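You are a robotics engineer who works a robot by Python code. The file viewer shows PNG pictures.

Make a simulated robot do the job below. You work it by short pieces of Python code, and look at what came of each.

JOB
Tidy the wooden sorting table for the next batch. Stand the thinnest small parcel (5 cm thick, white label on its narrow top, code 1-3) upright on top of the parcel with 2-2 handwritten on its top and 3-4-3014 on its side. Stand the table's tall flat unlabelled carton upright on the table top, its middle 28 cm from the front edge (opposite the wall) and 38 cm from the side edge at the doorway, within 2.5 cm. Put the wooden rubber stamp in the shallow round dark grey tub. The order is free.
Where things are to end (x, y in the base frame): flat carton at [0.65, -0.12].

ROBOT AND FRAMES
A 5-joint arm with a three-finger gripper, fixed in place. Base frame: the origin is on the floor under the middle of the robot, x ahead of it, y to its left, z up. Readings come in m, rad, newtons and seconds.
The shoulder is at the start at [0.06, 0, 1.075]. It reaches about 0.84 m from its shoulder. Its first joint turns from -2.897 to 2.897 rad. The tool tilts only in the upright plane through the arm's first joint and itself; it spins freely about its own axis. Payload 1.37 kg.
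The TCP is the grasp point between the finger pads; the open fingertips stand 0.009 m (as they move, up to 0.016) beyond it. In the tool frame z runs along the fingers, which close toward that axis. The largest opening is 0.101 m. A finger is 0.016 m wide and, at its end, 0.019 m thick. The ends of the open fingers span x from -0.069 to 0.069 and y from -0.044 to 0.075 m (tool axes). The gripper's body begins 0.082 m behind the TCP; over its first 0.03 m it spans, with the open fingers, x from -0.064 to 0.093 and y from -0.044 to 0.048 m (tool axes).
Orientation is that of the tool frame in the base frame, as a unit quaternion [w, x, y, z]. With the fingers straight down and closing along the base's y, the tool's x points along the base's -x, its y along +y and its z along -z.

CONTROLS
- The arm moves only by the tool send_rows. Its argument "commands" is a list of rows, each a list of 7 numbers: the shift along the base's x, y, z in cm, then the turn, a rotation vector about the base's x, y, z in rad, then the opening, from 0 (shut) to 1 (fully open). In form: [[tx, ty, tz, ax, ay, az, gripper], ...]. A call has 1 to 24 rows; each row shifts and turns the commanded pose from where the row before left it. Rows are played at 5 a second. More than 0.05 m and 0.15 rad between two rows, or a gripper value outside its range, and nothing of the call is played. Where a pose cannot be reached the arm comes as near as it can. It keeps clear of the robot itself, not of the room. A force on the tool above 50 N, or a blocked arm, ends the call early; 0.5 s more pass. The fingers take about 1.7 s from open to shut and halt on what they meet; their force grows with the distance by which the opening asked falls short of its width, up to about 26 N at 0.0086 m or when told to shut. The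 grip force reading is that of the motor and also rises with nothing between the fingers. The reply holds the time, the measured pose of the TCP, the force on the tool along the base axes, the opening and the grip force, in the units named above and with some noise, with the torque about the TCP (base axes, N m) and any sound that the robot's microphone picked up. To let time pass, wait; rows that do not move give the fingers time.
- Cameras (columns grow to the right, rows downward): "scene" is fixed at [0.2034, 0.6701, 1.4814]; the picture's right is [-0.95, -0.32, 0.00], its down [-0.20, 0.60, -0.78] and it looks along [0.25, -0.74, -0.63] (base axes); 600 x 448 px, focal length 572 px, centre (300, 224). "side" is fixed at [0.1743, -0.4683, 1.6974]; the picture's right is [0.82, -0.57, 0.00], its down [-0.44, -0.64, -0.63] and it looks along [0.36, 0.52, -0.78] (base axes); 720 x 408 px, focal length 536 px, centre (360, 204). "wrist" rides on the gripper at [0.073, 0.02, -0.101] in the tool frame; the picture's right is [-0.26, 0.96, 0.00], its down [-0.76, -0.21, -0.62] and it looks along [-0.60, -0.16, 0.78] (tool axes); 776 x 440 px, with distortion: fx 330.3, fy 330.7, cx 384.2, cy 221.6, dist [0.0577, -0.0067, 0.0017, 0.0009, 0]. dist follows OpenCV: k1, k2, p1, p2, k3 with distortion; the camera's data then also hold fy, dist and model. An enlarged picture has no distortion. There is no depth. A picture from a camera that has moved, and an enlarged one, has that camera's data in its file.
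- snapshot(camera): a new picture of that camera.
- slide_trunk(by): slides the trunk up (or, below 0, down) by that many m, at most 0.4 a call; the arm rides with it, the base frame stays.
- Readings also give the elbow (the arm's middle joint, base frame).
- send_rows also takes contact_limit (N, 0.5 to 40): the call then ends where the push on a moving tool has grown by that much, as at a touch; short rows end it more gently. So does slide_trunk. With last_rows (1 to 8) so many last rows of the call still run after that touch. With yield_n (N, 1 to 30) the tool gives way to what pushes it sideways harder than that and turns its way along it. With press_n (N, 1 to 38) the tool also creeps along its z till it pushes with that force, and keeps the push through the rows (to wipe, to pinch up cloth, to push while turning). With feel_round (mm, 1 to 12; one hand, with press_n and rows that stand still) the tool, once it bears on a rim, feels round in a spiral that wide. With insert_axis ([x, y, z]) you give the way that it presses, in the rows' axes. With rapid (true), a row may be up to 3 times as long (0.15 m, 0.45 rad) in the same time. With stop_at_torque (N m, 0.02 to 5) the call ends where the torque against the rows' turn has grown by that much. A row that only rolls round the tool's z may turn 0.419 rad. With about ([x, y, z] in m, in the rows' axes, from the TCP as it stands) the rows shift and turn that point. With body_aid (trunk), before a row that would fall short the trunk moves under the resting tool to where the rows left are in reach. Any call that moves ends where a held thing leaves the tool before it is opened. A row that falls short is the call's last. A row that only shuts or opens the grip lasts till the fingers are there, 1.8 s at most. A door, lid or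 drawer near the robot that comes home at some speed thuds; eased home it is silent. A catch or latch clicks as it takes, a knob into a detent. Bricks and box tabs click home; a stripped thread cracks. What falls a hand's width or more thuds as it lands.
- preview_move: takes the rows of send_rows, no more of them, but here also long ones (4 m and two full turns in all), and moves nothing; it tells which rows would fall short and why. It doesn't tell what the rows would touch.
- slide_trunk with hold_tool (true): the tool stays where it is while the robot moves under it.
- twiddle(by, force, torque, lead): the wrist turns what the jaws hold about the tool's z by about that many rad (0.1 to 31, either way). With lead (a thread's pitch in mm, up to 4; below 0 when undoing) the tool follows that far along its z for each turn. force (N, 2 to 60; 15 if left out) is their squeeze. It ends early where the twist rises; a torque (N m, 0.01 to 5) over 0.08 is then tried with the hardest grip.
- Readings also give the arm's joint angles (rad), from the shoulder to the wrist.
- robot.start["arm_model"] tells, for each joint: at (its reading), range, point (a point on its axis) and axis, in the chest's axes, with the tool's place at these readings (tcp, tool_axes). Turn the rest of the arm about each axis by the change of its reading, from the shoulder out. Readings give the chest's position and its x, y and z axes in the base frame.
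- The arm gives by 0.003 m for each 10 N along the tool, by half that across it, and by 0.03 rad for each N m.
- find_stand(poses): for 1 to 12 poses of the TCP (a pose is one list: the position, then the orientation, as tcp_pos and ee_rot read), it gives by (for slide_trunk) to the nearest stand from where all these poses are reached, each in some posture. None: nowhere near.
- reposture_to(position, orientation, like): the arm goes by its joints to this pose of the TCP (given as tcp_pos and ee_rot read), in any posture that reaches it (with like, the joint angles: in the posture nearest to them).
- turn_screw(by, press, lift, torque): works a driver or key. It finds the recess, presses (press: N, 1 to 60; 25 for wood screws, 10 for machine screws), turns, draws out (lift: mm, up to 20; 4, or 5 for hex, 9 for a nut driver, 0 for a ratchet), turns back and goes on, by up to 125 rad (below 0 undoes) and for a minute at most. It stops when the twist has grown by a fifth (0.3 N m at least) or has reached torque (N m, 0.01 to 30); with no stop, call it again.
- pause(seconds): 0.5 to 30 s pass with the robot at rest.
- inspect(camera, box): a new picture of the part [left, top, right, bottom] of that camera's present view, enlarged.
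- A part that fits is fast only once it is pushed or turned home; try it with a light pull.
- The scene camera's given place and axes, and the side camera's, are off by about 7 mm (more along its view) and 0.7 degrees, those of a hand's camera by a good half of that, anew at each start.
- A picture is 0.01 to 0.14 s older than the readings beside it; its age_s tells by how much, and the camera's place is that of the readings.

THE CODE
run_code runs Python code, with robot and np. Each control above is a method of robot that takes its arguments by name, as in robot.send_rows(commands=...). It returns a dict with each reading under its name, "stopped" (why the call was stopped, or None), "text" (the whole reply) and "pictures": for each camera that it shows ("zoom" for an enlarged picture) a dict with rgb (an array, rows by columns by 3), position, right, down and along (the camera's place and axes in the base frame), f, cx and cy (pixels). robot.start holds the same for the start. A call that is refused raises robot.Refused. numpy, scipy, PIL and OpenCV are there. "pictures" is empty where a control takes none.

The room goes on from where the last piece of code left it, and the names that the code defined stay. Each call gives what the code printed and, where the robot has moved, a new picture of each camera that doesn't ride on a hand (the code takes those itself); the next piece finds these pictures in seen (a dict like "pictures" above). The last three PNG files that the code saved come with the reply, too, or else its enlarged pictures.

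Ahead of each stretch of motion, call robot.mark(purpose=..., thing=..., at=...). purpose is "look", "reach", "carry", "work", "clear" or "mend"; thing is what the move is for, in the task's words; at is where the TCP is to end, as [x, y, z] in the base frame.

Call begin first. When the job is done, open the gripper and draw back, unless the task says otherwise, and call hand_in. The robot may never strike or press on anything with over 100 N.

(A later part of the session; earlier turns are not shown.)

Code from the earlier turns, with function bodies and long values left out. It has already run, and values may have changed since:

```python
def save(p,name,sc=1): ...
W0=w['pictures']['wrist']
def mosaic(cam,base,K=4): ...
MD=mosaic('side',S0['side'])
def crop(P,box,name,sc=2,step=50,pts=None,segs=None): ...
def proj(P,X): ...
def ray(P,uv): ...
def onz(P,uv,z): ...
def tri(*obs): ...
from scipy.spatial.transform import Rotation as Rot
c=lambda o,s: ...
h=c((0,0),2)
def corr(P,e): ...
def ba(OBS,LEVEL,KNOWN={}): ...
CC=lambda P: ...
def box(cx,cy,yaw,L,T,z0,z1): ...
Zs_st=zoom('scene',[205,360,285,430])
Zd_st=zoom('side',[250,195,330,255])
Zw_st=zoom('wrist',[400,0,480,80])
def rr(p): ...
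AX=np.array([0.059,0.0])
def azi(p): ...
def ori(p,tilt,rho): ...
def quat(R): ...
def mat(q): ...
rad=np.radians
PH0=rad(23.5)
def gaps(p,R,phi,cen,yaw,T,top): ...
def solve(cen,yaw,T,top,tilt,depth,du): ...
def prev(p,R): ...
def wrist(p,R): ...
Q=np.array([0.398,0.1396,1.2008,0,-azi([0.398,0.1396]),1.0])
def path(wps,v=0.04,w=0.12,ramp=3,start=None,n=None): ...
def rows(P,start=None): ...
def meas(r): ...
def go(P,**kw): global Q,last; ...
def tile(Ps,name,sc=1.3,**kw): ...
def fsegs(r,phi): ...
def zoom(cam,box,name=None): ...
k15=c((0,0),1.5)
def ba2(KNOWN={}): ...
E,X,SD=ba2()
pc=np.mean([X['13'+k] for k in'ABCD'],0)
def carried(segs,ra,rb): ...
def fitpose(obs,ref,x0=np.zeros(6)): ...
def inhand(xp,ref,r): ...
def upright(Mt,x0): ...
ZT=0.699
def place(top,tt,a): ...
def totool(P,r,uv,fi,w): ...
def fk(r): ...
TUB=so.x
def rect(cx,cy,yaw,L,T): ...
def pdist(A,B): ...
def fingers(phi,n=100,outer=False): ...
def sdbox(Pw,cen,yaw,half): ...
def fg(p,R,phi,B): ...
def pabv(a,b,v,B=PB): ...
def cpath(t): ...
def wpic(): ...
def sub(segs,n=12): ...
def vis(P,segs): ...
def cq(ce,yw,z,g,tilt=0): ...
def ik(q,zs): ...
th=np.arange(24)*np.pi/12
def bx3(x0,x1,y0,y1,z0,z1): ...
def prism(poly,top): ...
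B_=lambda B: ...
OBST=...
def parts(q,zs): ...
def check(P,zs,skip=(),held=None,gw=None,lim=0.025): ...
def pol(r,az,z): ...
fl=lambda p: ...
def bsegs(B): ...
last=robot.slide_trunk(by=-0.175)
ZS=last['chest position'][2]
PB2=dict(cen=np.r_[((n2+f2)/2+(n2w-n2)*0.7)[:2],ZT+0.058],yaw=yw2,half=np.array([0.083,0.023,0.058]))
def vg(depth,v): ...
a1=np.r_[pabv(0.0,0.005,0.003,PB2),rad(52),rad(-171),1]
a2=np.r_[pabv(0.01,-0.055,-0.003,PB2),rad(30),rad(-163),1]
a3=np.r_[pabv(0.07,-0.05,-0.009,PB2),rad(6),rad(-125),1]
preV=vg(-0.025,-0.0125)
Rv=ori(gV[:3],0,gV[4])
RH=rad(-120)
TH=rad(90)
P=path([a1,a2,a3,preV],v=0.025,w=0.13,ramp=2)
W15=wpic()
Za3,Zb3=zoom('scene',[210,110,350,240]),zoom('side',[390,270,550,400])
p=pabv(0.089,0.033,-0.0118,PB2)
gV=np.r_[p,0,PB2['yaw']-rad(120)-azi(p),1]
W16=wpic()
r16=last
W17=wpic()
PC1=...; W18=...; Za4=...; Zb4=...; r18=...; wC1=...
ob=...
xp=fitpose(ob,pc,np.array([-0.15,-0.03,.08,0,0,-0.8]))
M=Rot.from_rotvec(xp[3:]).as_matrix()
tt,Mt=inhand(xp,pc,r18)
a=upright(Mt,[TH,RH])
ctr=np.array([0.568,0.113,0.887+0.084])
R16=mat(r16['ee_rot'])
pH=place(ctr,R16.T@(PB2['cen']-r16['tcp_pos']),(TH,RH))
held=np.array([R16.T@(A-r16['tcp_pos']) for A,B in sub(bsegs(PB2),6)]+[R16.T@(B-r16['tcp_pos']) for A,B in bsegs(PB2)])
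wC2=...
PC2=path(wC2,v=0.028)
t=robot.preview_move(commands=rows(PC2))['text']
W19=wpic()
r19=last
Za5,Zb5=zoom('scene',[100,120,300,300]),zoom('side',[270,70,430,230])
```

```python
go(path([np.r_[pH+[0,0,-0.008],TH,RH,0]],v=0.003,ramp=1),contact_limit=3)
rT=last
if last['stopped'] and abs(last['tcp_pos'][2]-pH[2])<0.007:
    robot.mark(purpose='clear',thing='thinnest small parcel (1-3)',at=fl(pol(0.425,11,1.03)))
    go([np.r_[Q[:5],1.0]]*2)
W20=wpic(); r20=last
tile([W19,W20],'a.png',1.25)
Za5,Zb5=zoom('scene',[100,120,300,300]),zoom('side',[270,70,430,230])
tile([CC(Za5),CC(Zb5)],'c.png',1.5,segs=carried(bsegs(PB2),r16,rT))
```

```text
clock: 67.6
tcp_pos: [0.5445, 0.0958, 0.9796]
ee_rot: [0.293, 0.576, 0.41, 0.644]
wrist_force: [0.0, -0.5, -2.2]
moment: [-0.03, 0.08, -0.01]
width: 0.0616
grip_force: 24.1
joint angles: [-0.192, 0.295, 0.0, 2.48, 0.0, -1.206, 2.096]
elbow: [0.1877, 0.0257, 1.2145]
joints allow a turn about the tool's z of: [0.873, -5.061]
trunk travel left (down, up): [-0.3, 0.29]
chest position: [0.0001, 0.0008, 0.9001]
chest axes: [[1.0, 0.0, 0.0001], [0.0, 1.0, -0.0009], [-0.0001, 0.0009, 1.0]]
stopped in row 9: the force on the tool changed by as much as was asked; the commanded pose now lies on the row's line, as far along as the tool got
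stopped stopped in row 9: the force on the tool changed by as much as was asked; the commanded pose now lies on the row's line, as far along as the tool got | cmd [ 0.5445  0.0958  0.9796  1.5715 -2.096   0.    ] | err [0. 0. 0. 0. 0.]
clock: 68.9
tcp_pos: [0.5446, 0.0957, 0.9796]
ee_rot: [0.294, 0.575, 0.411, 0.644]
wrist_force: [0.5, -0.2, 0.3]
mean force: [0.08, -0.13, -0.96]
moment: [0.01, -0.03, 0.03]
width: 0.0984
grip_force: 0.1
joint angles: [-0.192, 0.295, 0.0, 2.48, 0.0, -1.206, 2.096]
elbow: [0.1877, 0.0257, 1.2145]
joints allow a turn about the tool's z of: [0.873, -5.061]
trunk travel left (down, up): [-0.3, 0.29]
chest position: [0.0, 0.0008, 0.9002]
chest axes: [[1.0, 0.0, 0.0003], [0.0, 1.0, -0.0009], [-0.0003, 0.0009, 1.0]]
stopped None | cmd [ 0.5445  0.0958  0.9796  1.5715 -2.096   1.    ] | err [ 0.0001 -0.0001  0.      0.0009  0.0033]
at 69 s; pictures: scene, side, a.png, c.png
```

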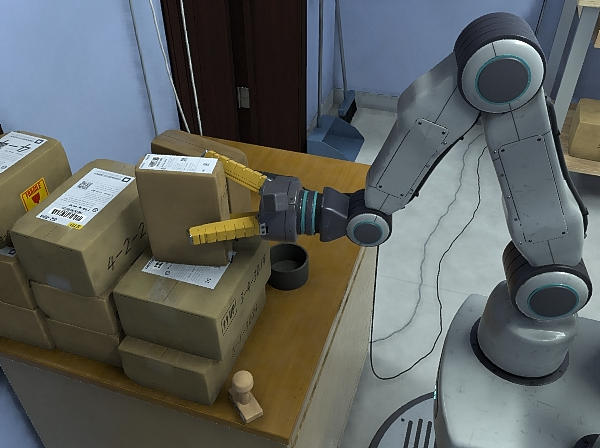

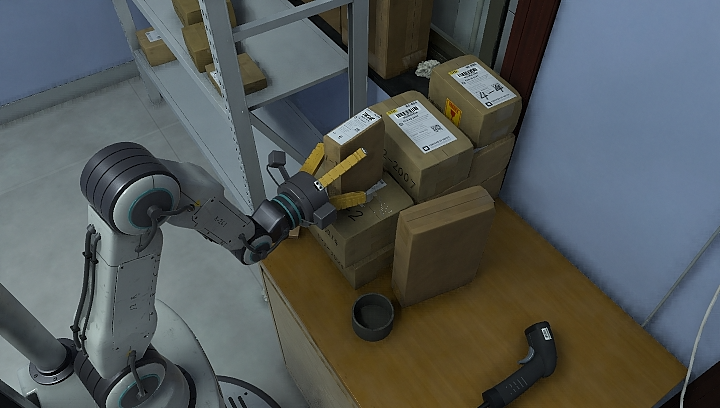

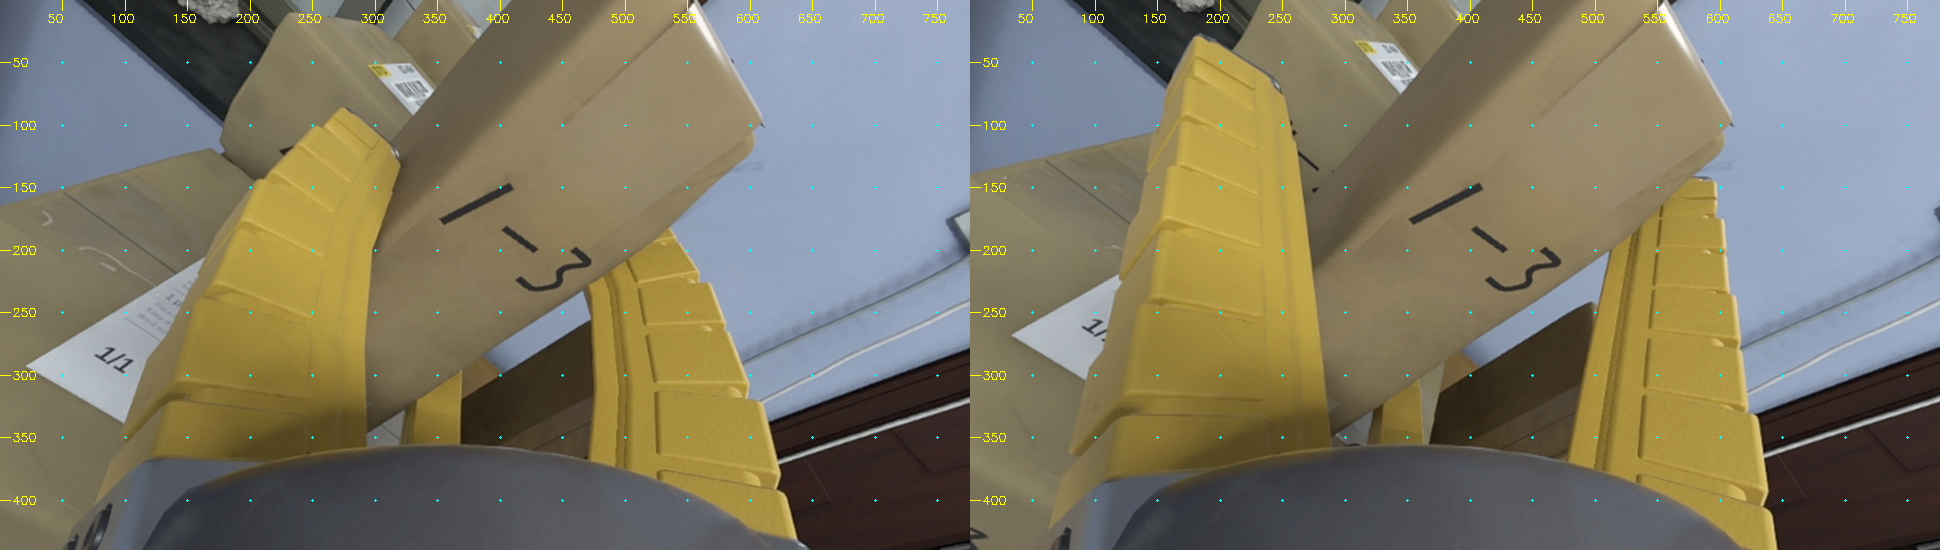

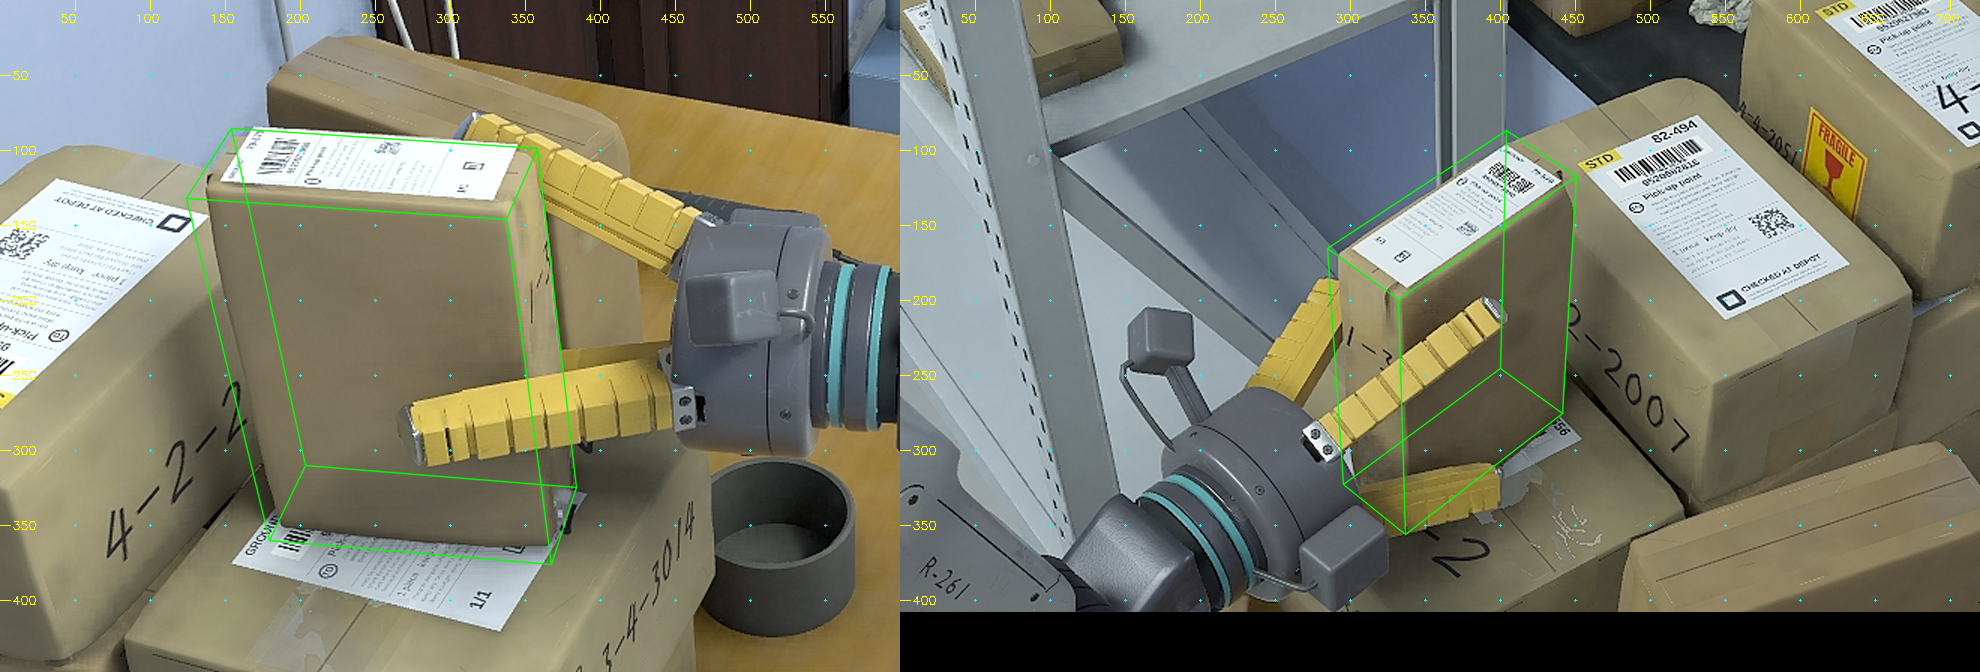

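```python
PB3=dict(cen=np.array([0.567,0.112,0.971]),yaw=azi(Q),half=np.array([0.058,0.023,0.084])); OBST['par']=B_(PB3)
kn,e=tri((CC(Zs_st),(286,141)),(CC(Zd_st),(319,152)),(CC(Zw_st),(409,278)));print(kn,e)
sq=np.array([onz(CC(Zw_st),uv,0.7165) for uv in[(390,92),(484,145),(372,367),(282,317)]]); print(sq,sq.mean(0))
def ring(Pw):
    d=np.abs(np.linalg.norm(Pw[:,:2]-TUB[:2],axis=1)-0.0396)-0.002; z=Pw[:,2]-0.748
    return np.hypot(np.maximum(d,0),np.maximum(z,0))+np.minimum(np.maximum(d,z),0)
OBST['tub']=ring
for tl in(16,20,24,28):
    for rh_ in(-90,-75,-30,15,30,45):
        o=[]
        for p_,g_ in((kn,0.52),(np.r_[TUB[:2],kn[2]+0.006],0.45)):
            pr=parts(np.r_[p_,rad(tl),rad(rh_),g_],ZS); o.append(sorted((round(float(f(v).min()),4),k,n) for k,v in pr.items() for n,f in OBST.items())[:2])
        print(tl,rh_,o)
# shelf post
print(tri((CC(MD),(975,447)),(CC(W0),h(1412,70))))
```

```text
[0.4525 0.2175 0.7618] [0.0006, 0.0005, 0.0009]
[[0.4174 0.2248 0.7165]
 [0.4364 0.2475 0.7165]
 [0.4844 0.2087 0.7165]
 [0.4644 0.186  0.7165]] [0.4507 0.2168 0.7165]
16 -90 [[(-0.0143, 'blk', 'p22'), (0.0015, 'f0', 'low')], [(-0.0084, 'cam', 'p22'), (0.0035, 'f1', 'tub')]]
16 -75 [[(-0.0137, 'blk', 'p22'), (0.0026, 'body', 'p22')], [(-0.0085, 'cam', 'p22'), (0.0022, 'f1', 'tub')]]
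16 -30 [[(-0.0135, 'f2', 'p22'), (-0.0026, 'f2', 'low')], [(0.0008, 'f1', 'tub'), (0.0119, 'f0', 'tub')]]
16 15 [[(-0.006, 'f2', 'low'), (-0.0011, 'f2', 'p22')], [(0.0022, 'f1', 'tub'), (0.0049, 'f0', 'tub')]]
16 30 [[(0.0015, 'f2', 'low'), (0.0026, 'body', 'p22')], [(0.0035, 'f0', 'tub'), (0.0035, 'f1', 'tub')]]
16 45 [[(0.0026, 'body', 'p22'), (0.0128, 'f1', 'p22')], [(0.0022, 'f0', 'tub'), (0.0049, 'f1', 'tub')]]
20 -90 [[(-0.008, 'blk', 'p22'), (0.0015, 'f0', 'low')], [(-0.0066, 'cam', 'p22'), (0.0026, 'f1', 'tub')]]
20 -75 [[(-0.0101, 'blk', 'p22'), (0.0081, 'body', 'p22')], [(-0.0075, 'cam', 'p22'), (0.0009, 'f1', 'tub')]]
20 -30 [[(-0.0111, 'f2', 'p22'), (-0.0028, 'f2', 'low')], [(-0.0012, 'f1', 'tub'), (0.0122, 'f0', 'tub')]]
20 15 [[(-0.0059, 'f2', 'low'), (-0.0015, 'f2', 'p22')], [(0.0009, 'f1', 'tub'), (0.0045, 'f0', 'tub')]]
20 30 [[(0.0015, 'f2', 'low'), (0.0081, 'body', 'p22')], [(0.0026, 'f0', 'tub'), (0.0026, 'f1', 'tub')]]
20 45 [[(0.0081, 'body', 'p22'), (0.0142, 'f1', 'p22')], [(0.0009, 'f0', 'tub'), (0.0045, 'f1', 'tub')]]
24 -90 [[(-0.0016, 'blk', 'p22'), (0.0013, 'f0', 'low')], [(-0.0051, 'cam', 'p22'), (0.0018, 'f1', 'tub')]]
24 -75 [[(-0.0034, 'blk', 'p22'), (0.0136, 'body', 'p22')], [(-0.0018, 'cam', 'p22'), (-0.0006, 'f1', 'tub')]]
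24 -30 [[(-0.009, 'f2', 'p22'), (-0.0029, 'f2', 'low')], [(-0.0006, 'f1', 'tub'), (0.0126, 'f0', 'tub')]]
24 15 [[(-0.0056, 'f2', 'low'), (-0.002, 'f2', 'p22')], [(-0.0006, 'f1', 'tub'), (0.0041, 'f0', 'tub')]]
24 30 [[(0.0013, 'f2', 'low'), (0.0095, 'f2', 'p22')], [(0.0018, 'f0', 'tub'), (0.0018, 'f1', 'tub')]]
24 45 [[(0.0136, 'body', 'p22'), (0.0149, 'f2', 'low')], [(-0.0006, 'f0', 'tub'), (0.0041, 'f1', 'tub')]]
28 -90 [[(0.0021, 'f0', 'low'), (0.0048, 'blk', 'p22')], [(-0.0056, 'cam', 'p22'), (0.0009, 'f1', 'tub')]]
28 -75 [[(0.0032, 'blk', 'p22'), (0.015, 'f0', 'low')], [(-0.002, 'f1', 'tub'), (0.0037, 'f2', 'tub')]]
28 -30 [[(-0.0097, 'f2', 'p22'), (-0.0028, 'f2', 'low')], [(-0.0013, 'f1', 'tub'), (0.0131, 'f0', 'tub')]]
28 15 [[(-0.005, 'f2', 'low'), (-0.0021, 'f2', 'p22')], [(-0.002, 'f1', 'tub'), (0.0037, 'f0', 'tub')]]
28 30 [[(0.0021, 'f2', 'low'), (0.0095, 'f2', 'p22')], [(0.0009, 'f0', 'tub'), (0.0009, 'f1', 'tub')]]
28 45 [[(0.015, 'f2', 'low'), (0.0169, 'f1', 'p22')], [(-0.002, 'f0', 'tub'), (0.0037, 'f1', 'tub')]]
(array([0.525 , 0.5474, 0.7919]), [0.0004, 0.0004])
at 69 s; pictures: none, as the robot has not moved
```

```python
TS,RS=rad(21.5),rad(42)
gS=np.r_[0.452,0.2172,0.7625,TS,RS,0.52]; zt=ori(gS[:3],TS,RS)[:,2]
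preS=gS-np.r_[0.05*zt,0,0,0]; az0=np.degrees(azi(Q))
P=path([np.r_[pol(0.44,az0,1.01),rad(78),RH,1],np.r_[pol(0.395,17,1.0),rad(52),rad(-80),0.8],np.r_[pol(0.39,27.5,0.90),rad(26),rad(15),0.52],preS],v=0.022,w=0.145,ramp=2)
check(P,ZS); check(P[4:],ZS); print([round(float(min(OBST['par'](v).min() for v in parts(q,ZS).values())),4) for q in P[:9]])
t=robot.preview_move(commands=rows(np.vstack([P[:8],P[8::2],gS])))['text']; print(t); assert 'every row' in t
assert min(f(v).min() for q in P[2:] for v in parts(q,ZS).values() for f in OBST.values())>0.006
k=max(5,len(P)-24)
robot.mark(purpose='clear',thing='thinnest small parcel (1-3)',at=fl(P[k-1]))
go(P[:k]); assert not last['stopped']
robot.mark(purpose='reach',thing='wooden rubber stamp',at=fl(gS))
go(P[k:])
W21=wpic(); r21=last
crop(CC(W21),[0,0,776,440],'a.png',2,pts=[kn]+list(sq))
Za6,Zb6=zoom('scene',[170,270,370,440]),zoom('side',[220,140,360,260])
tile([CC(Za6),CC(Zb6)],'b.png',1.5,segs=fsegs(last,PH0-rad(45)*0.48),pts=[kn])
```

```text
n 29 joints [-0.2221  2.0922 -1.1605  0.2609] [0.3481 2.5172 0.5128 0.3672]
  near {('f0', 'par'): (0.0044, 0), ('f1', 'par'): (0.0064, 0), ('f2', 'par'): (0.0046, 0), ('f2', 'p22'): (0.0117, 25), ('f1', 'p22'): (0.0213, 28)}
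  n 25 joints [-0.2221  2.0922 -0.421   0.2728] [0.3481 2.4716 0.5128 0.3672]
  near {('f0', 'par'): (0.0127, 0), ('f2', 'p22'): (0.0117, 21), ('f1', 'p22'): (0.0213, 24)}
[0.0044, 0.0073, 0.0104, 0.0123, 0.0127, 0.0173, 0.021, 0.0205, 0.0208]
every row is in reach
clock: 70.9
tcp_pos: [0.4722, 0.0895, 1.0096]
ee_rot: [0.258, 0.638, 0.504, 0.522]
wrist_force: [0.5, 0.1, -0.1]
moment: [0.03, -0.03, 0.05]
width: 0.0984
grip_force: 0.0
joint angles: [-0.209, -0.154, 0.0, 2.475, 0.0, -0.421, 2.016]
elbow: [0.0441, -0.0064, 1.2391]
joints allow a turn about the tool's z of: [0.873, -4.887]
trunk travel left (down, up): [-0.3, 0.29]
chest position: [-0.0004, 0.0007, 0.9002]
chest axes: [[1.0, 0.0, 0.0006], [0.0, 1.0, -0.0008], [-0.0006, 0.0008, 1.0]]
stopped None | cmd [ 0.4724  0.0887  1.0091  1.2397 -2.0149  0.9751] | err [-0.0002  0.0008  0.0005  0.0032 -0.0003]
clock: 76.7
tcp_pos: [0.4364, 0.2083, 0.8114]
ee_rot: [0.182, -0.57, 0.801, -0.023]
wrist_force: [0.4, -0.1, -0.4]
moment: [0.01, 0.01, -0.03]
width: 0.0516
grip_force: 3.3
joint angles: [-0.504, 0.344, 0.0, 2.087, 0.0, 0.34, -0.735]
elbow: [0.1891, 0.0705, 1.2064]
joints allow a turn about the tool's z of: [3.665, -2.269]
trunk travel left (down, up): [-0.3, 0.29]
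chest position: [-0.0001, 0.001, 0.9002]
chest axes: [[1.0, 0.0, 0.0003], [0.0, 1.0, -0.0012], [-0.0003, 0.0012, 1.0]]
stopped None | cmd [0.436  0.2083 0.809  0.3752 0.733  0.52  ] | err [ 0.0004 -0.      0.0024 -0.0063  0.0004]
at 77 s; pictures: scene, side, a.png, b.png
```

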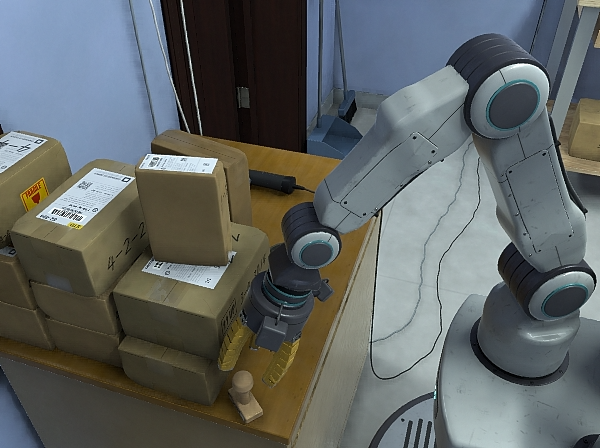

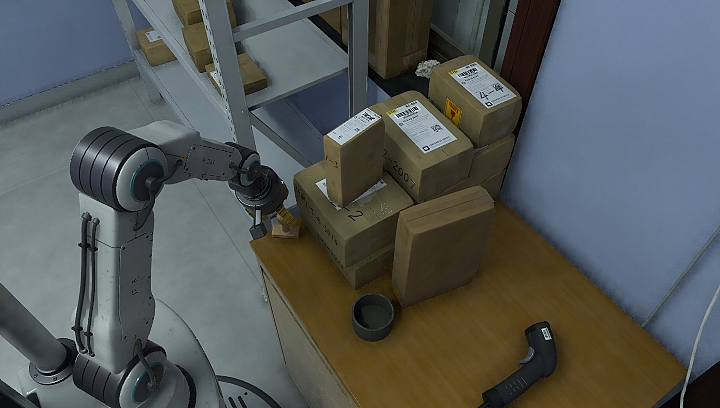

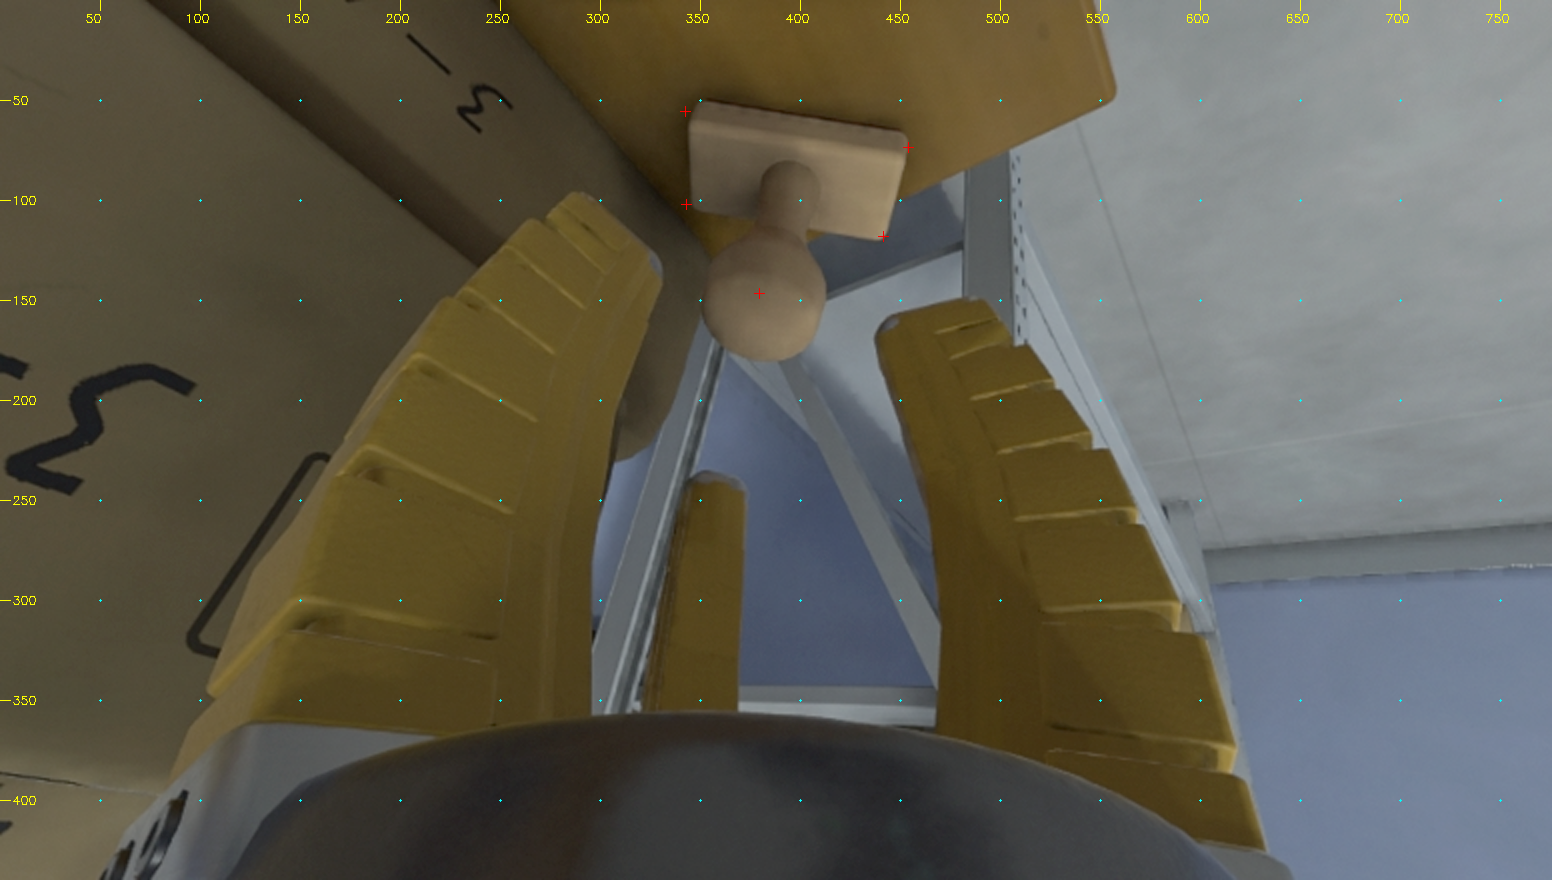

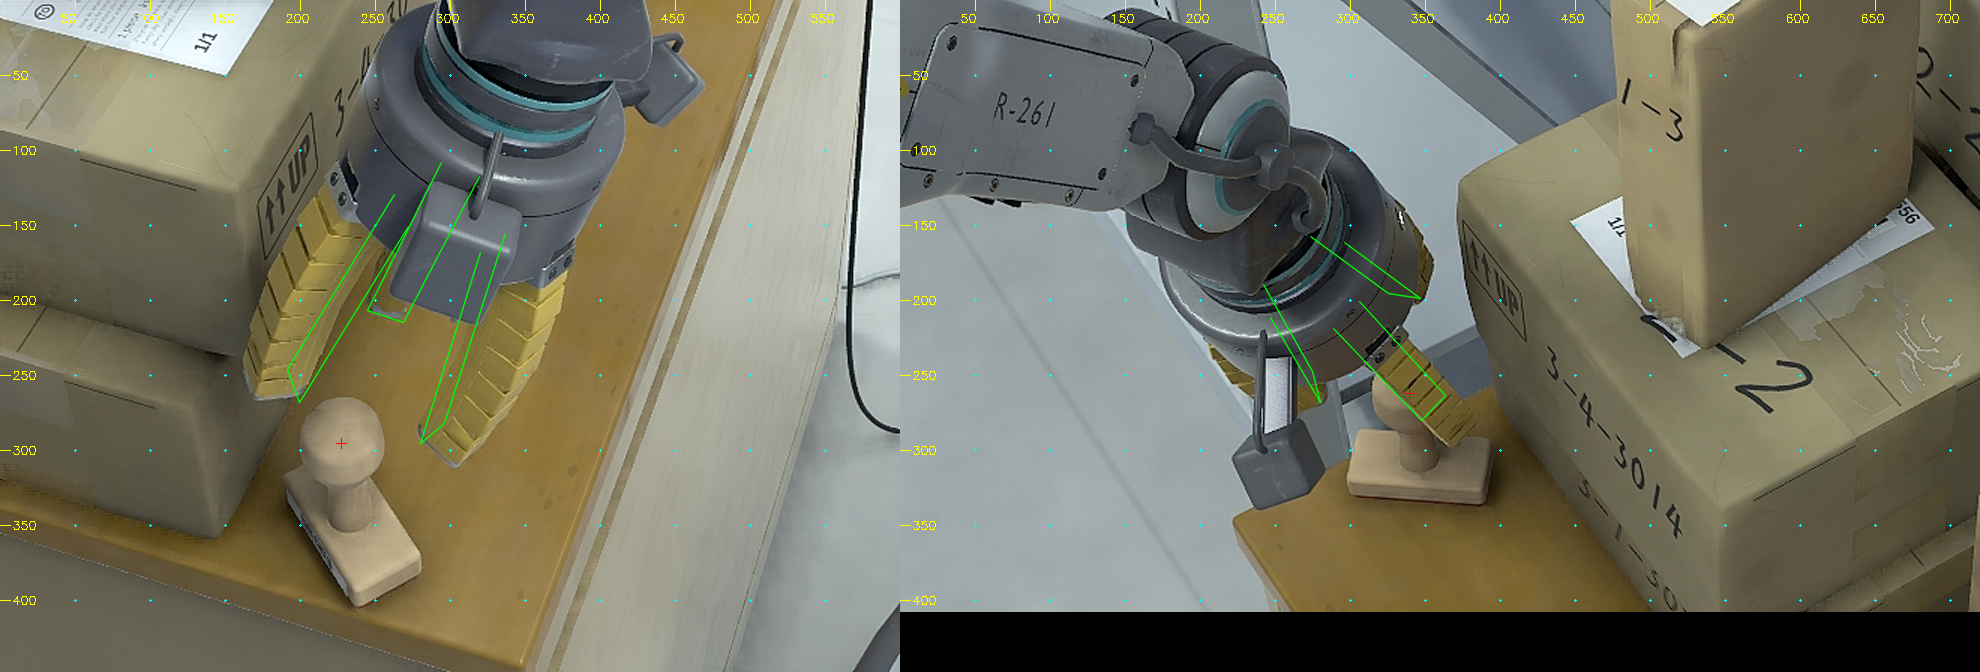

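```python
kn,e=tri((CC(Zs_st),(286,141)),(CC(Zd_st),(319,152)),(CC(W21),h(764,297)),(CC(W21),h(764,297)));print(kn,e)
gS=np.r_[kn[:2]-[0.0005,0],0.7615,TS,RS,0.52]
go(path([gS],v=0.01,ramp=2),contact_limit=4); assert not last['stopped']
W22=wpic(); r22=last
go([np.r_[Q[:5],0.2]]*2)
W23=wpic(); r23=last
tile([W22,W23],'a.png',1.25)
Za6,Zb6=zoom('scene',[195,330,315,435]),zoom('side',[240,170,340,250])
tile([CC(Za6),CC(Zb6)],'b.png',1.5,pts=[kn]+list(sq))
```

```text
[0.4517 0.2179 0.7625] [0.0003, 0.0013, 0.0007, 0.0007]
clock: 79.3
tcp_pos: [0.4514, 0.2185, 0.7634]
ee_rot: [0.182, -0.57, 0.801, -0.021]
wrist_force: [0.4, 0.5, -0.5]
moment: [-0.01, -0.01, -0.01]
width: 0.0516
grip_force: 2.9
joint angles: [-0.508, 0.485, 0.0, 2.073, 0.0, 0.215, -0.731]
elbow: [0.2244, 0.0928, 1.1819]
joints allow a turn about the tool's z of: [3.665, -2.269]
trunk travel left (down, up): [-0.3, 0.29]
chest position: [0.0001, 0.0011, 0.9002]
chest axes: [[1.0, 0.0, 0.0001], [0.0, 1.0, -0.0012], [-0.0001, 0.0012, 1.0]]
stopped None | cmd [0.4512 0.2179 0.7615 0.3752 0.733  0.52  ] | err [ 0.0002  0.0006  0.0019 -0.0068 -0.0039]
clock: 80.6
tcp_pos: [0.4515, 0.2185, 0.7633]
ee_rot: [0.182, -0.57, 0.801, -0.021]
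wrist_force: [0.3, 0.0, 1.0]
mean force: [0.11, -0.14, -0.19]
moment: [-0.02, 0.03, -0.03]
width: 0.0243
grip_force: 18.5
joint angles: [-0.508, 0.487, 0.0, 2.072, 0.0, 0.215, -0.731]
elbow: [0.2244, 0.0928, 1.1819]
joints allow a turn about the tool's z of: [3.665, -2.269]
trunk travel left (down, up): [-0.3, 0.29]
chest position: [0.0, 0.0011, 0.9002]
chest axes: [[1.0, 0.0, 0.0002], [0.0, 1.0, -0.0012], [-0.0002, 0.0012, 1.0]]
stopped None | cmd [0.4512 0.2179 0.7615 0.3752 0.733  0.2   ] | err [ 0.0003  0.0006  0.0018 -0.0068 -0.0038]
at 81 s; pictures: scene, side, a.png, b.png
```

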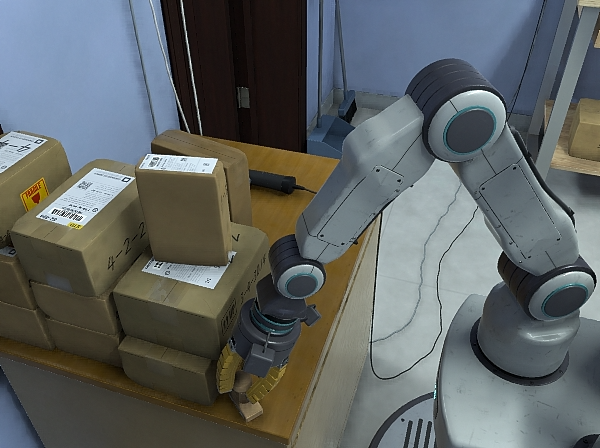

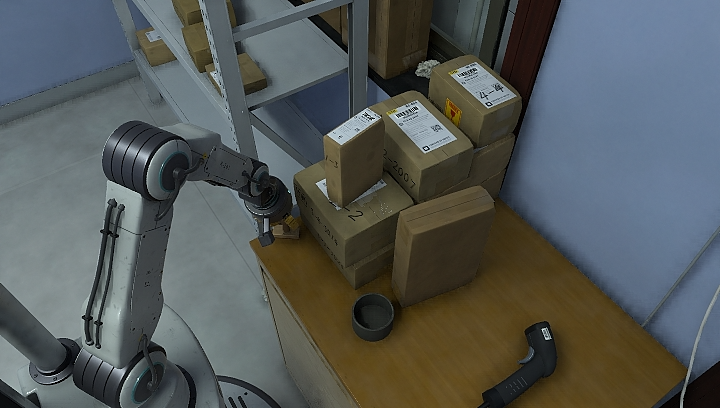

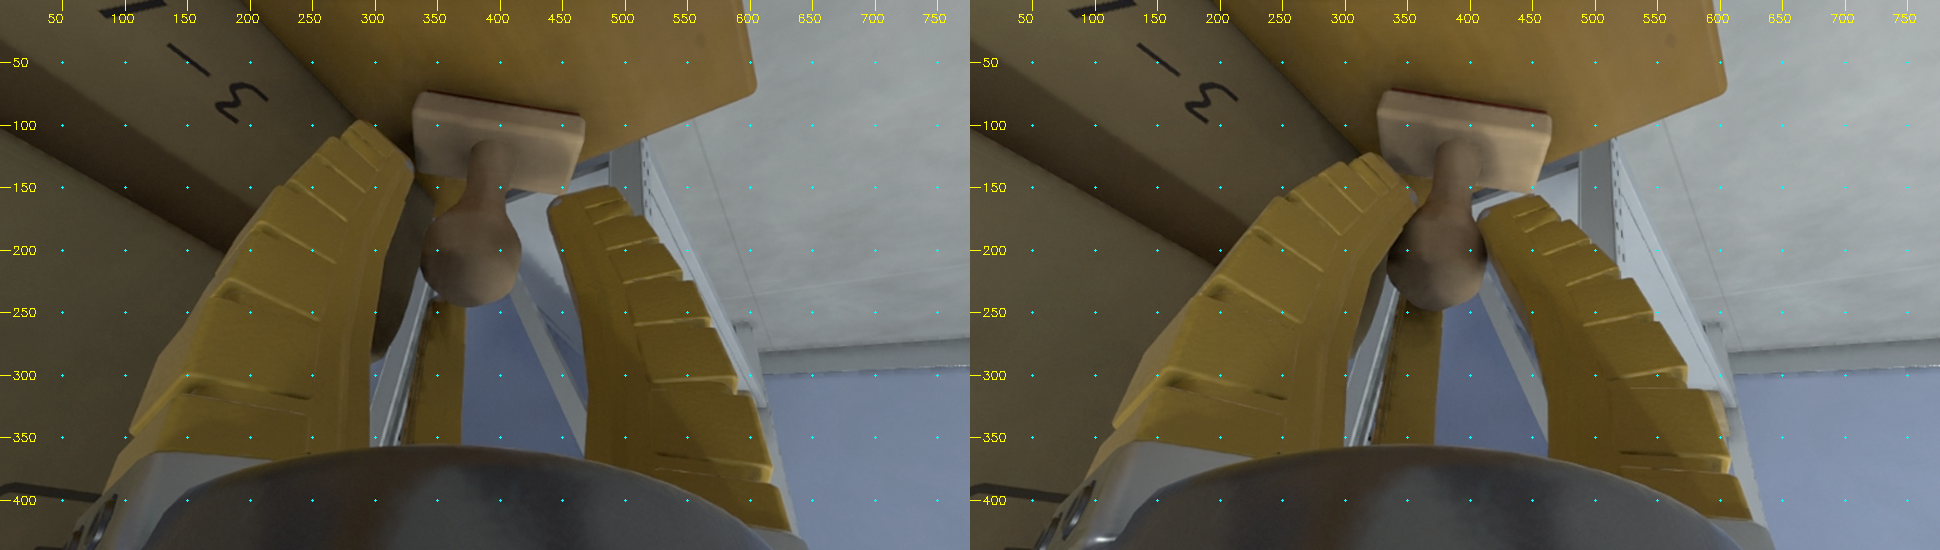

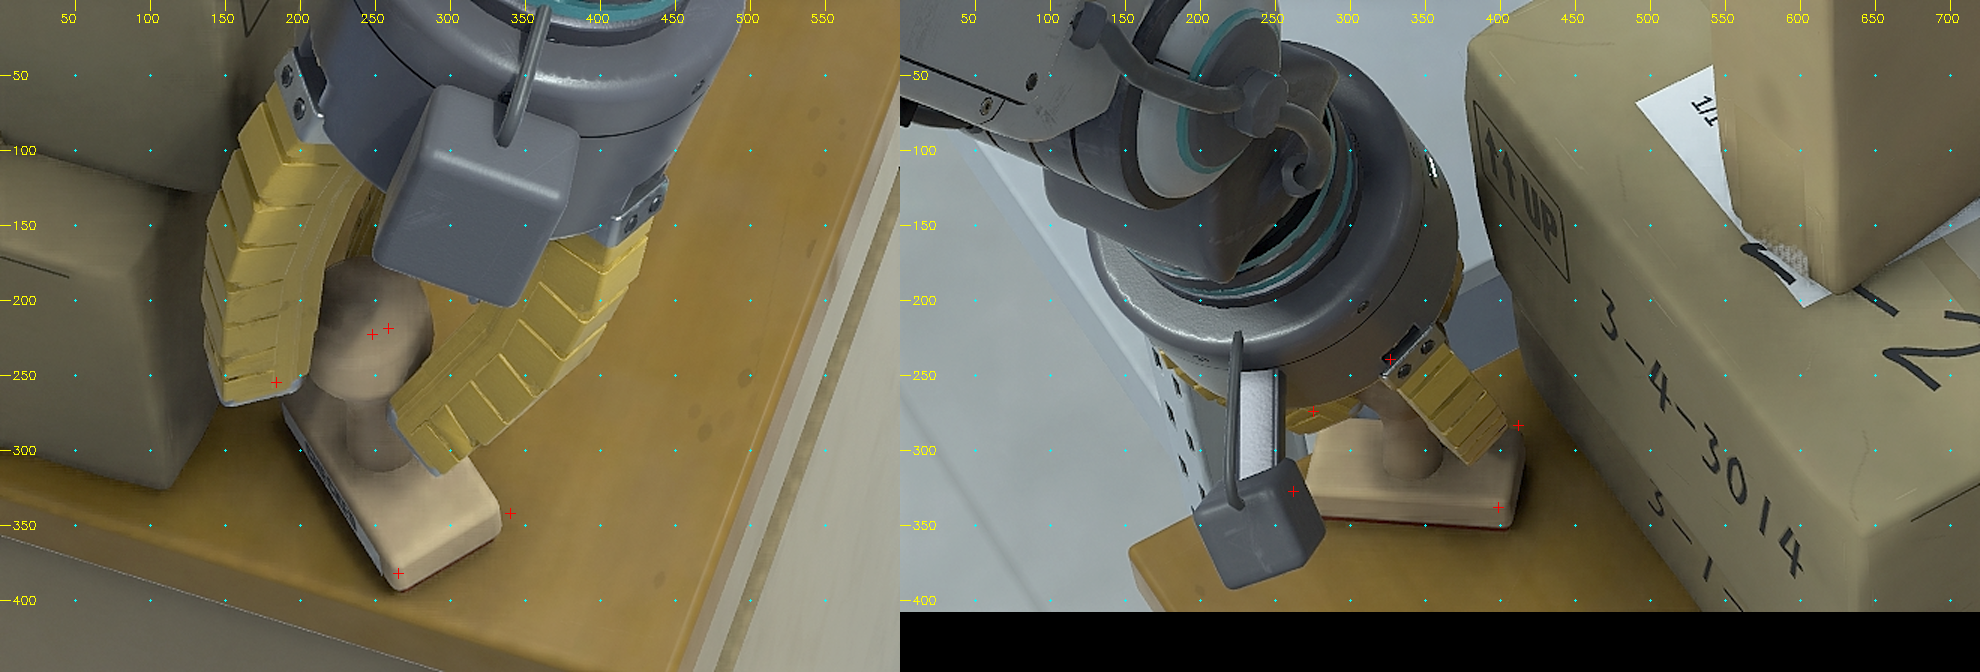

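```python
R23=mat(r23['ee_rot']); sb=[np.r_[c0[:2]+[0.002,-0.001],z] for c0 in sq for z in(ZT,0.7165)]
held=np.array([R23.T@(c0-r23['tcp_pos']) for c0 in sb]); g=0.2
gT=np.r_[TUB[:2],0.7685,TS,RS,g]
P=path([[0.428,0.2,0.80,TS,RS,g],[0.415,0.10,0.825,TS,RS,g],[0.425,-0.02,0.835,TS,RS,g],[0.462,-0.07,0.835,TS,RS,g],np.r_[TUB[:2],0.825,TS,RS,g]],v=0.03,ramp=3)
check(P,ZS,held=held,gw=0.27); check([gT],ZS,held=held,gw=0.27); check([gT],ZS,gw=0.4)
t=robot.preview_move(commands=rows(P))['text']; print(t); assert 'every row' in t
assert min(f(v).min() for q in P for v in parts(np.r_[q[:5],0.27],ZS).values() for f in OBST.values())>0.009
robot.mark(purpose='carry',thing='wooden rubber stamp',at=fl(gT))
go(P)
W24=wpic(); r24=last
def circ(c0,r_,z): q=np.c_[c0[0]+r_*np.cos(th),c0[1]+r_*np.sin(th),np.full(24,z)]; return list(zip(q,np.roll(q,1,0)))
hp=[np.array(r24['tcp_pos'])+mat(r24['ee_rot'])@v for v in held]
crop(CC(W24),[0,0,776,440],'a.png',2,pts=hp,segs=circ(TUB,TUB[3],TUB[2]))
Za7,Zb7=zoom('scene',[230,185,350,300]),zoom('side',[320,255,440,350])
tile([CC(Za7),CC(Zb7)],'b.png',1.5,pts=hp,segs=circ(TUB,TUB[3],TUB[2]))
```

```text
n 16 joints [0.1306 2.0552 0.211  0.3127] [0.4697 2.3157 0.3914 0.3759]
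  near {('f1', 'p22'): (0.0213, 0), ('f2', 'p22'): (0.0173, 2), ('f2', 'low'): (0.0169, 0), ('body', 'p22'): (0.0151, 0), ('held', 'table'): (0.0039, 0), ('held', 'low'): (0.0171, 0), ('held', 'tub'): (0.0127, 15), ('f2', 'cart'): (0.024, 15)}
  n 1 joints [0.4449 2.1301 0.1913 0.3582] [0.4449 2.1301 0.1913 0.3582]
  near {('f0', 'tub'): (0.0023, 0), ('f1', 'tub'): (0.0027, 0), ('f2', 'tub'): (0.0175, 0), ('f2', 'cart'): (0.024, 0), ('blk', 'p22'): (0.0192, 0), ('held', 'table'): (0.005, 0), ('held', 'tub'): (0.0008, 0)}
  n 1 joints [0.4449 2.1301 0.1913 0.3582] [0.4449 2.1301 0.1913 0.3582]
  near {('f0', 'tub'): (-0.0017, 0), ('f1', 'tub'): (0.001, 0), ('f2', 'tub'): (0.0179, 0), ('f2', 'cart'): (0.0176, 0), ('blk', 'p22'): (0.0192, 0)}
every row is in reach
clock: 84.8
tcp_pos: [0.4857, -0.0745, 0.8272]
ee_rot: [0.165, -0.271, 0.945, -0.081]
wrist_force: [0.5, -0.5, 0.2]
moment: [0.0, 0.01, -0.05]
width: 0.0243
grip_force: 16.0
joint angles: [0.173, 0.319, 0.0, 2.051, 0.0, 0.401, -0.731]
elbow: [0.1931, -0.026, 1.2099]
joints allow a turn about the tool's z of: [3.665, -2.269]
trunk travel left (down, up): [-0.3, 0.29]
chest position: [0.0001, 0.0005, 0.9002]
chest axes: [[1.0, 0.0, 0.0001], [0.0, 1.0, -0.0006], [-0.0001, 0.0006, 1.0]]
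stopped None | cmd [ 0.4862 -0.0752  0.825   0.3752  0.733   0.2   ] | err [-0.0005  0.0007  0.0022 -0.0056 -0.0013]
at 85 s; pictures: scene, side, a.png, b.png
```

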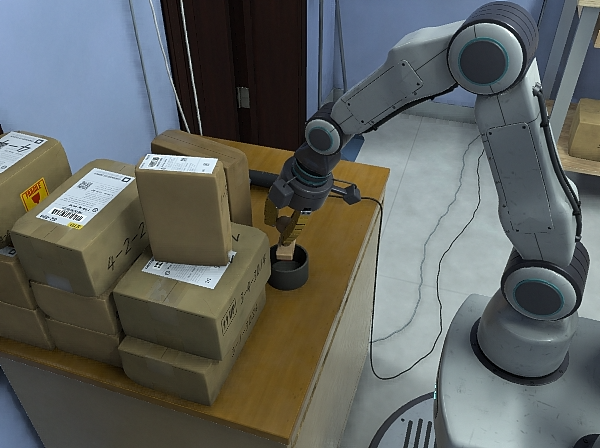

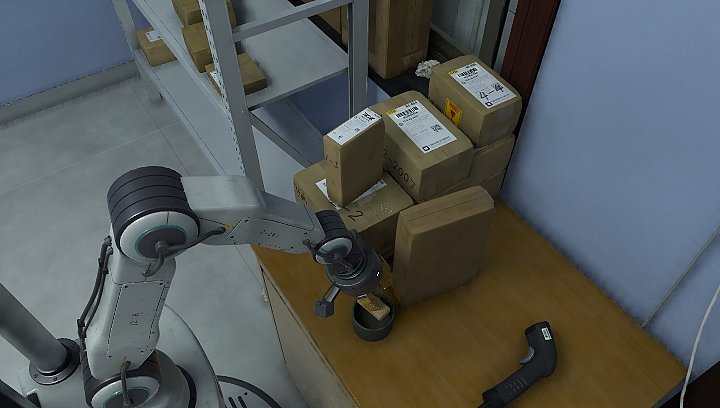

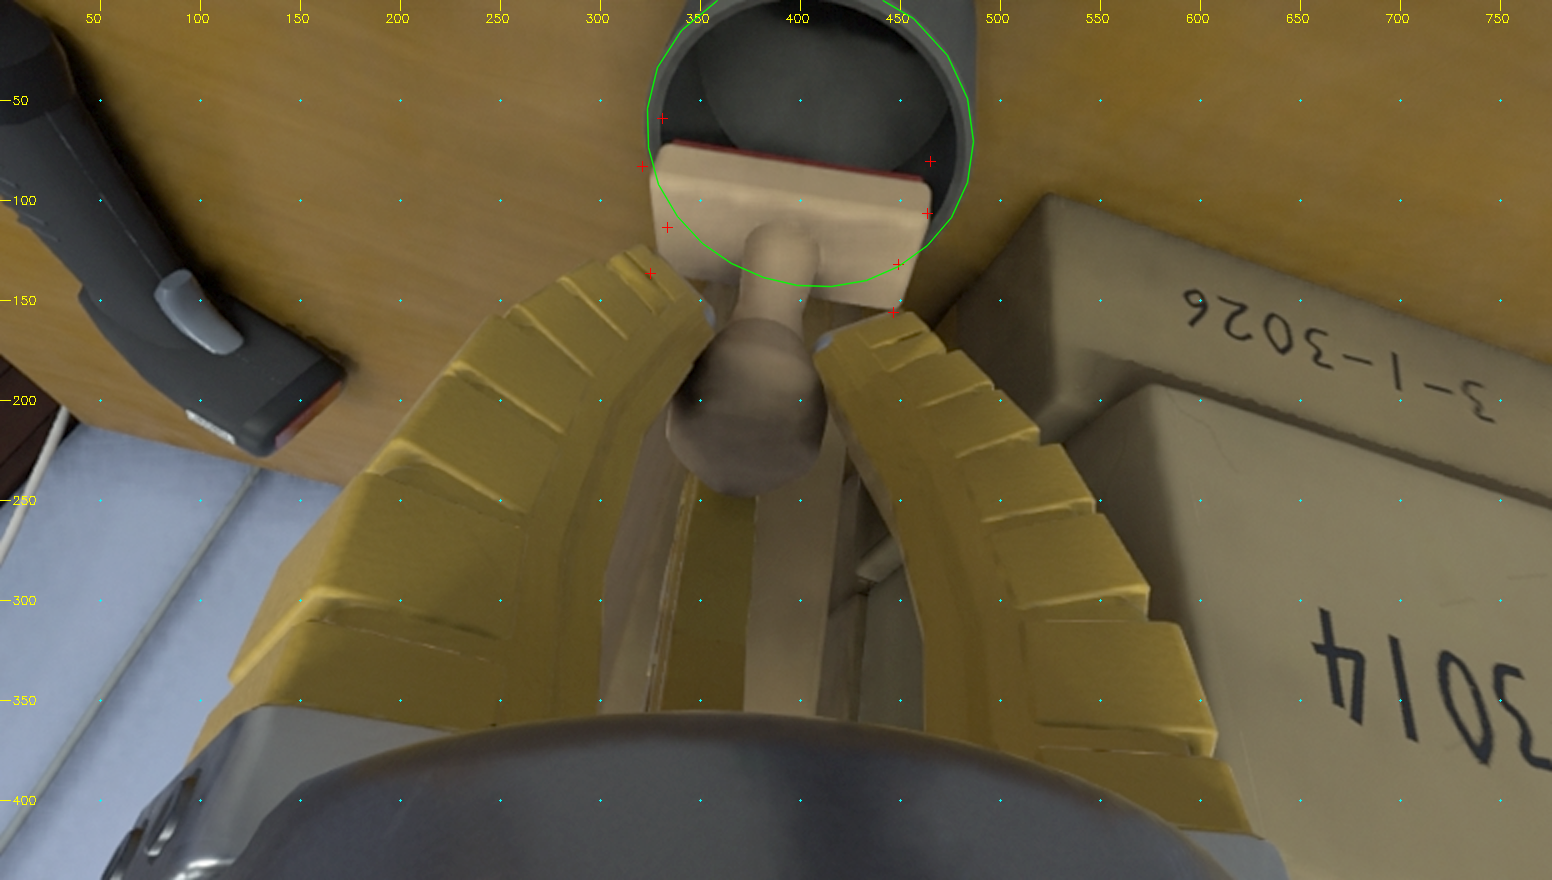

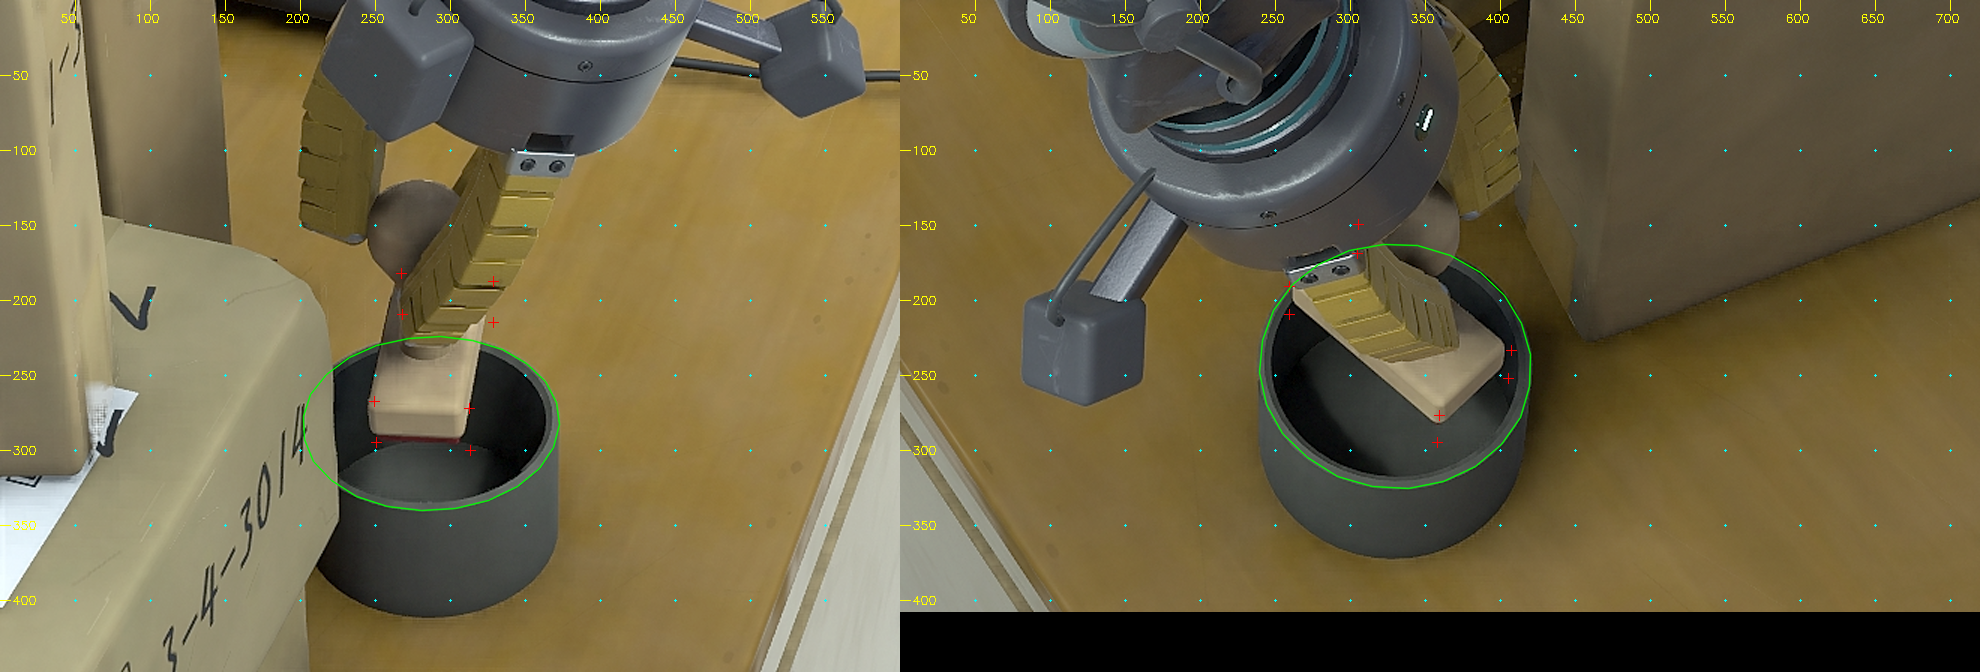

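```python
w,za,zb=CC(W24),CC(Za7),CC(Zb7)
cor=[tri((w,h(650,172)),(zb,k15(537,403))),tri((w,h(931,217)),(za,k15(464,408))),tri((w,h(664,278)),(zb,k15(605,347))),tri((w,h(901,310)),(za,k15(369,401)))]
for c0 in cor: print(c0)
bc=np.mean([c0[0] for c0 in cor],0); off=TUB[:2]-bc[:2]; print(bc,off); assert np.linalg.norm(off)<0.005
xy=Q[:2]+off+[0.0005,0]
go(path([np.r_[xy,0.812,TS,RS,g],np.r_[xy,0.762,TS,RS,g]],v=0.005,ramp=2),contact_limit=3)
W25=wpic(); r25=last
crop(CC(W25),[0,0,776,440],'a.png',2,segs=circ(TUB,TUB[3],TUB[2]))
Za7,Zb7=zoom('scene',[235,205,345,300]),zoom('side',[320,265,430,350])
tile([CC(Za7),CC(Zb7)],'b.png',1.5)
```

```text
(array([ 0.4771, -0.1076,  0.7815]), [0.0008, 0.0008])
(array([ 0.4649, -0.0492,  0.7808]), [0.0004, 0.0004])
(array([ 0.5063, -0.1019,  0.7797]), [0.0009, 0.0009])
(array([ 0.4935, -0.0432,  0.7801]), [0.0012, 0.0012])
[ 0.4854 -0.0755  0.7805] [0.0008 0.0003]
clock: 88.5
tcp_pos: [0.4863, -0.0744, 0.7668]
ee_rot: [0.165, -0.27, 0.945, -0.08]
wrist_force: [0.0, -0.7, 0.9]
moment: [0.02, -0.01, 0.01]
width: 0.0243
grip_force: 16.5
joint angles: [0.173, 0.45, 0.0, 2.126, 0.0, 0.197, -0.731]
elbow: [0.2349, -0.0287, 1.1894]
joints allow a turn about the tool's z of: [3.665, -2.269]
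trunk travel left (down, up): [-0.3, 0.29]
chest position: [0.0001, 0.0005, 0.9002]
chest axes: [[1.0, 0.0, 0.0001], [0.0, 1.0, -0.0005], [-0.0001, 0.0005, 1.0]]
stopped in row 15: the force on the tool changed by as much as was asked; the commanded pose now lies on the row's line, as far along as the tool got
stopped stopped in row 15: the force on the tool changed by as much as was asked; the commanded pose now lies on the row's line, as far along as the tool got | cmd [ 0.4863 -0.0744  0.7668  0.3689  0.729   0.2   ] | err [0. 0. 0. 0. 0.]
at 88 s; pictures: scene, side, a.png, b.png
```

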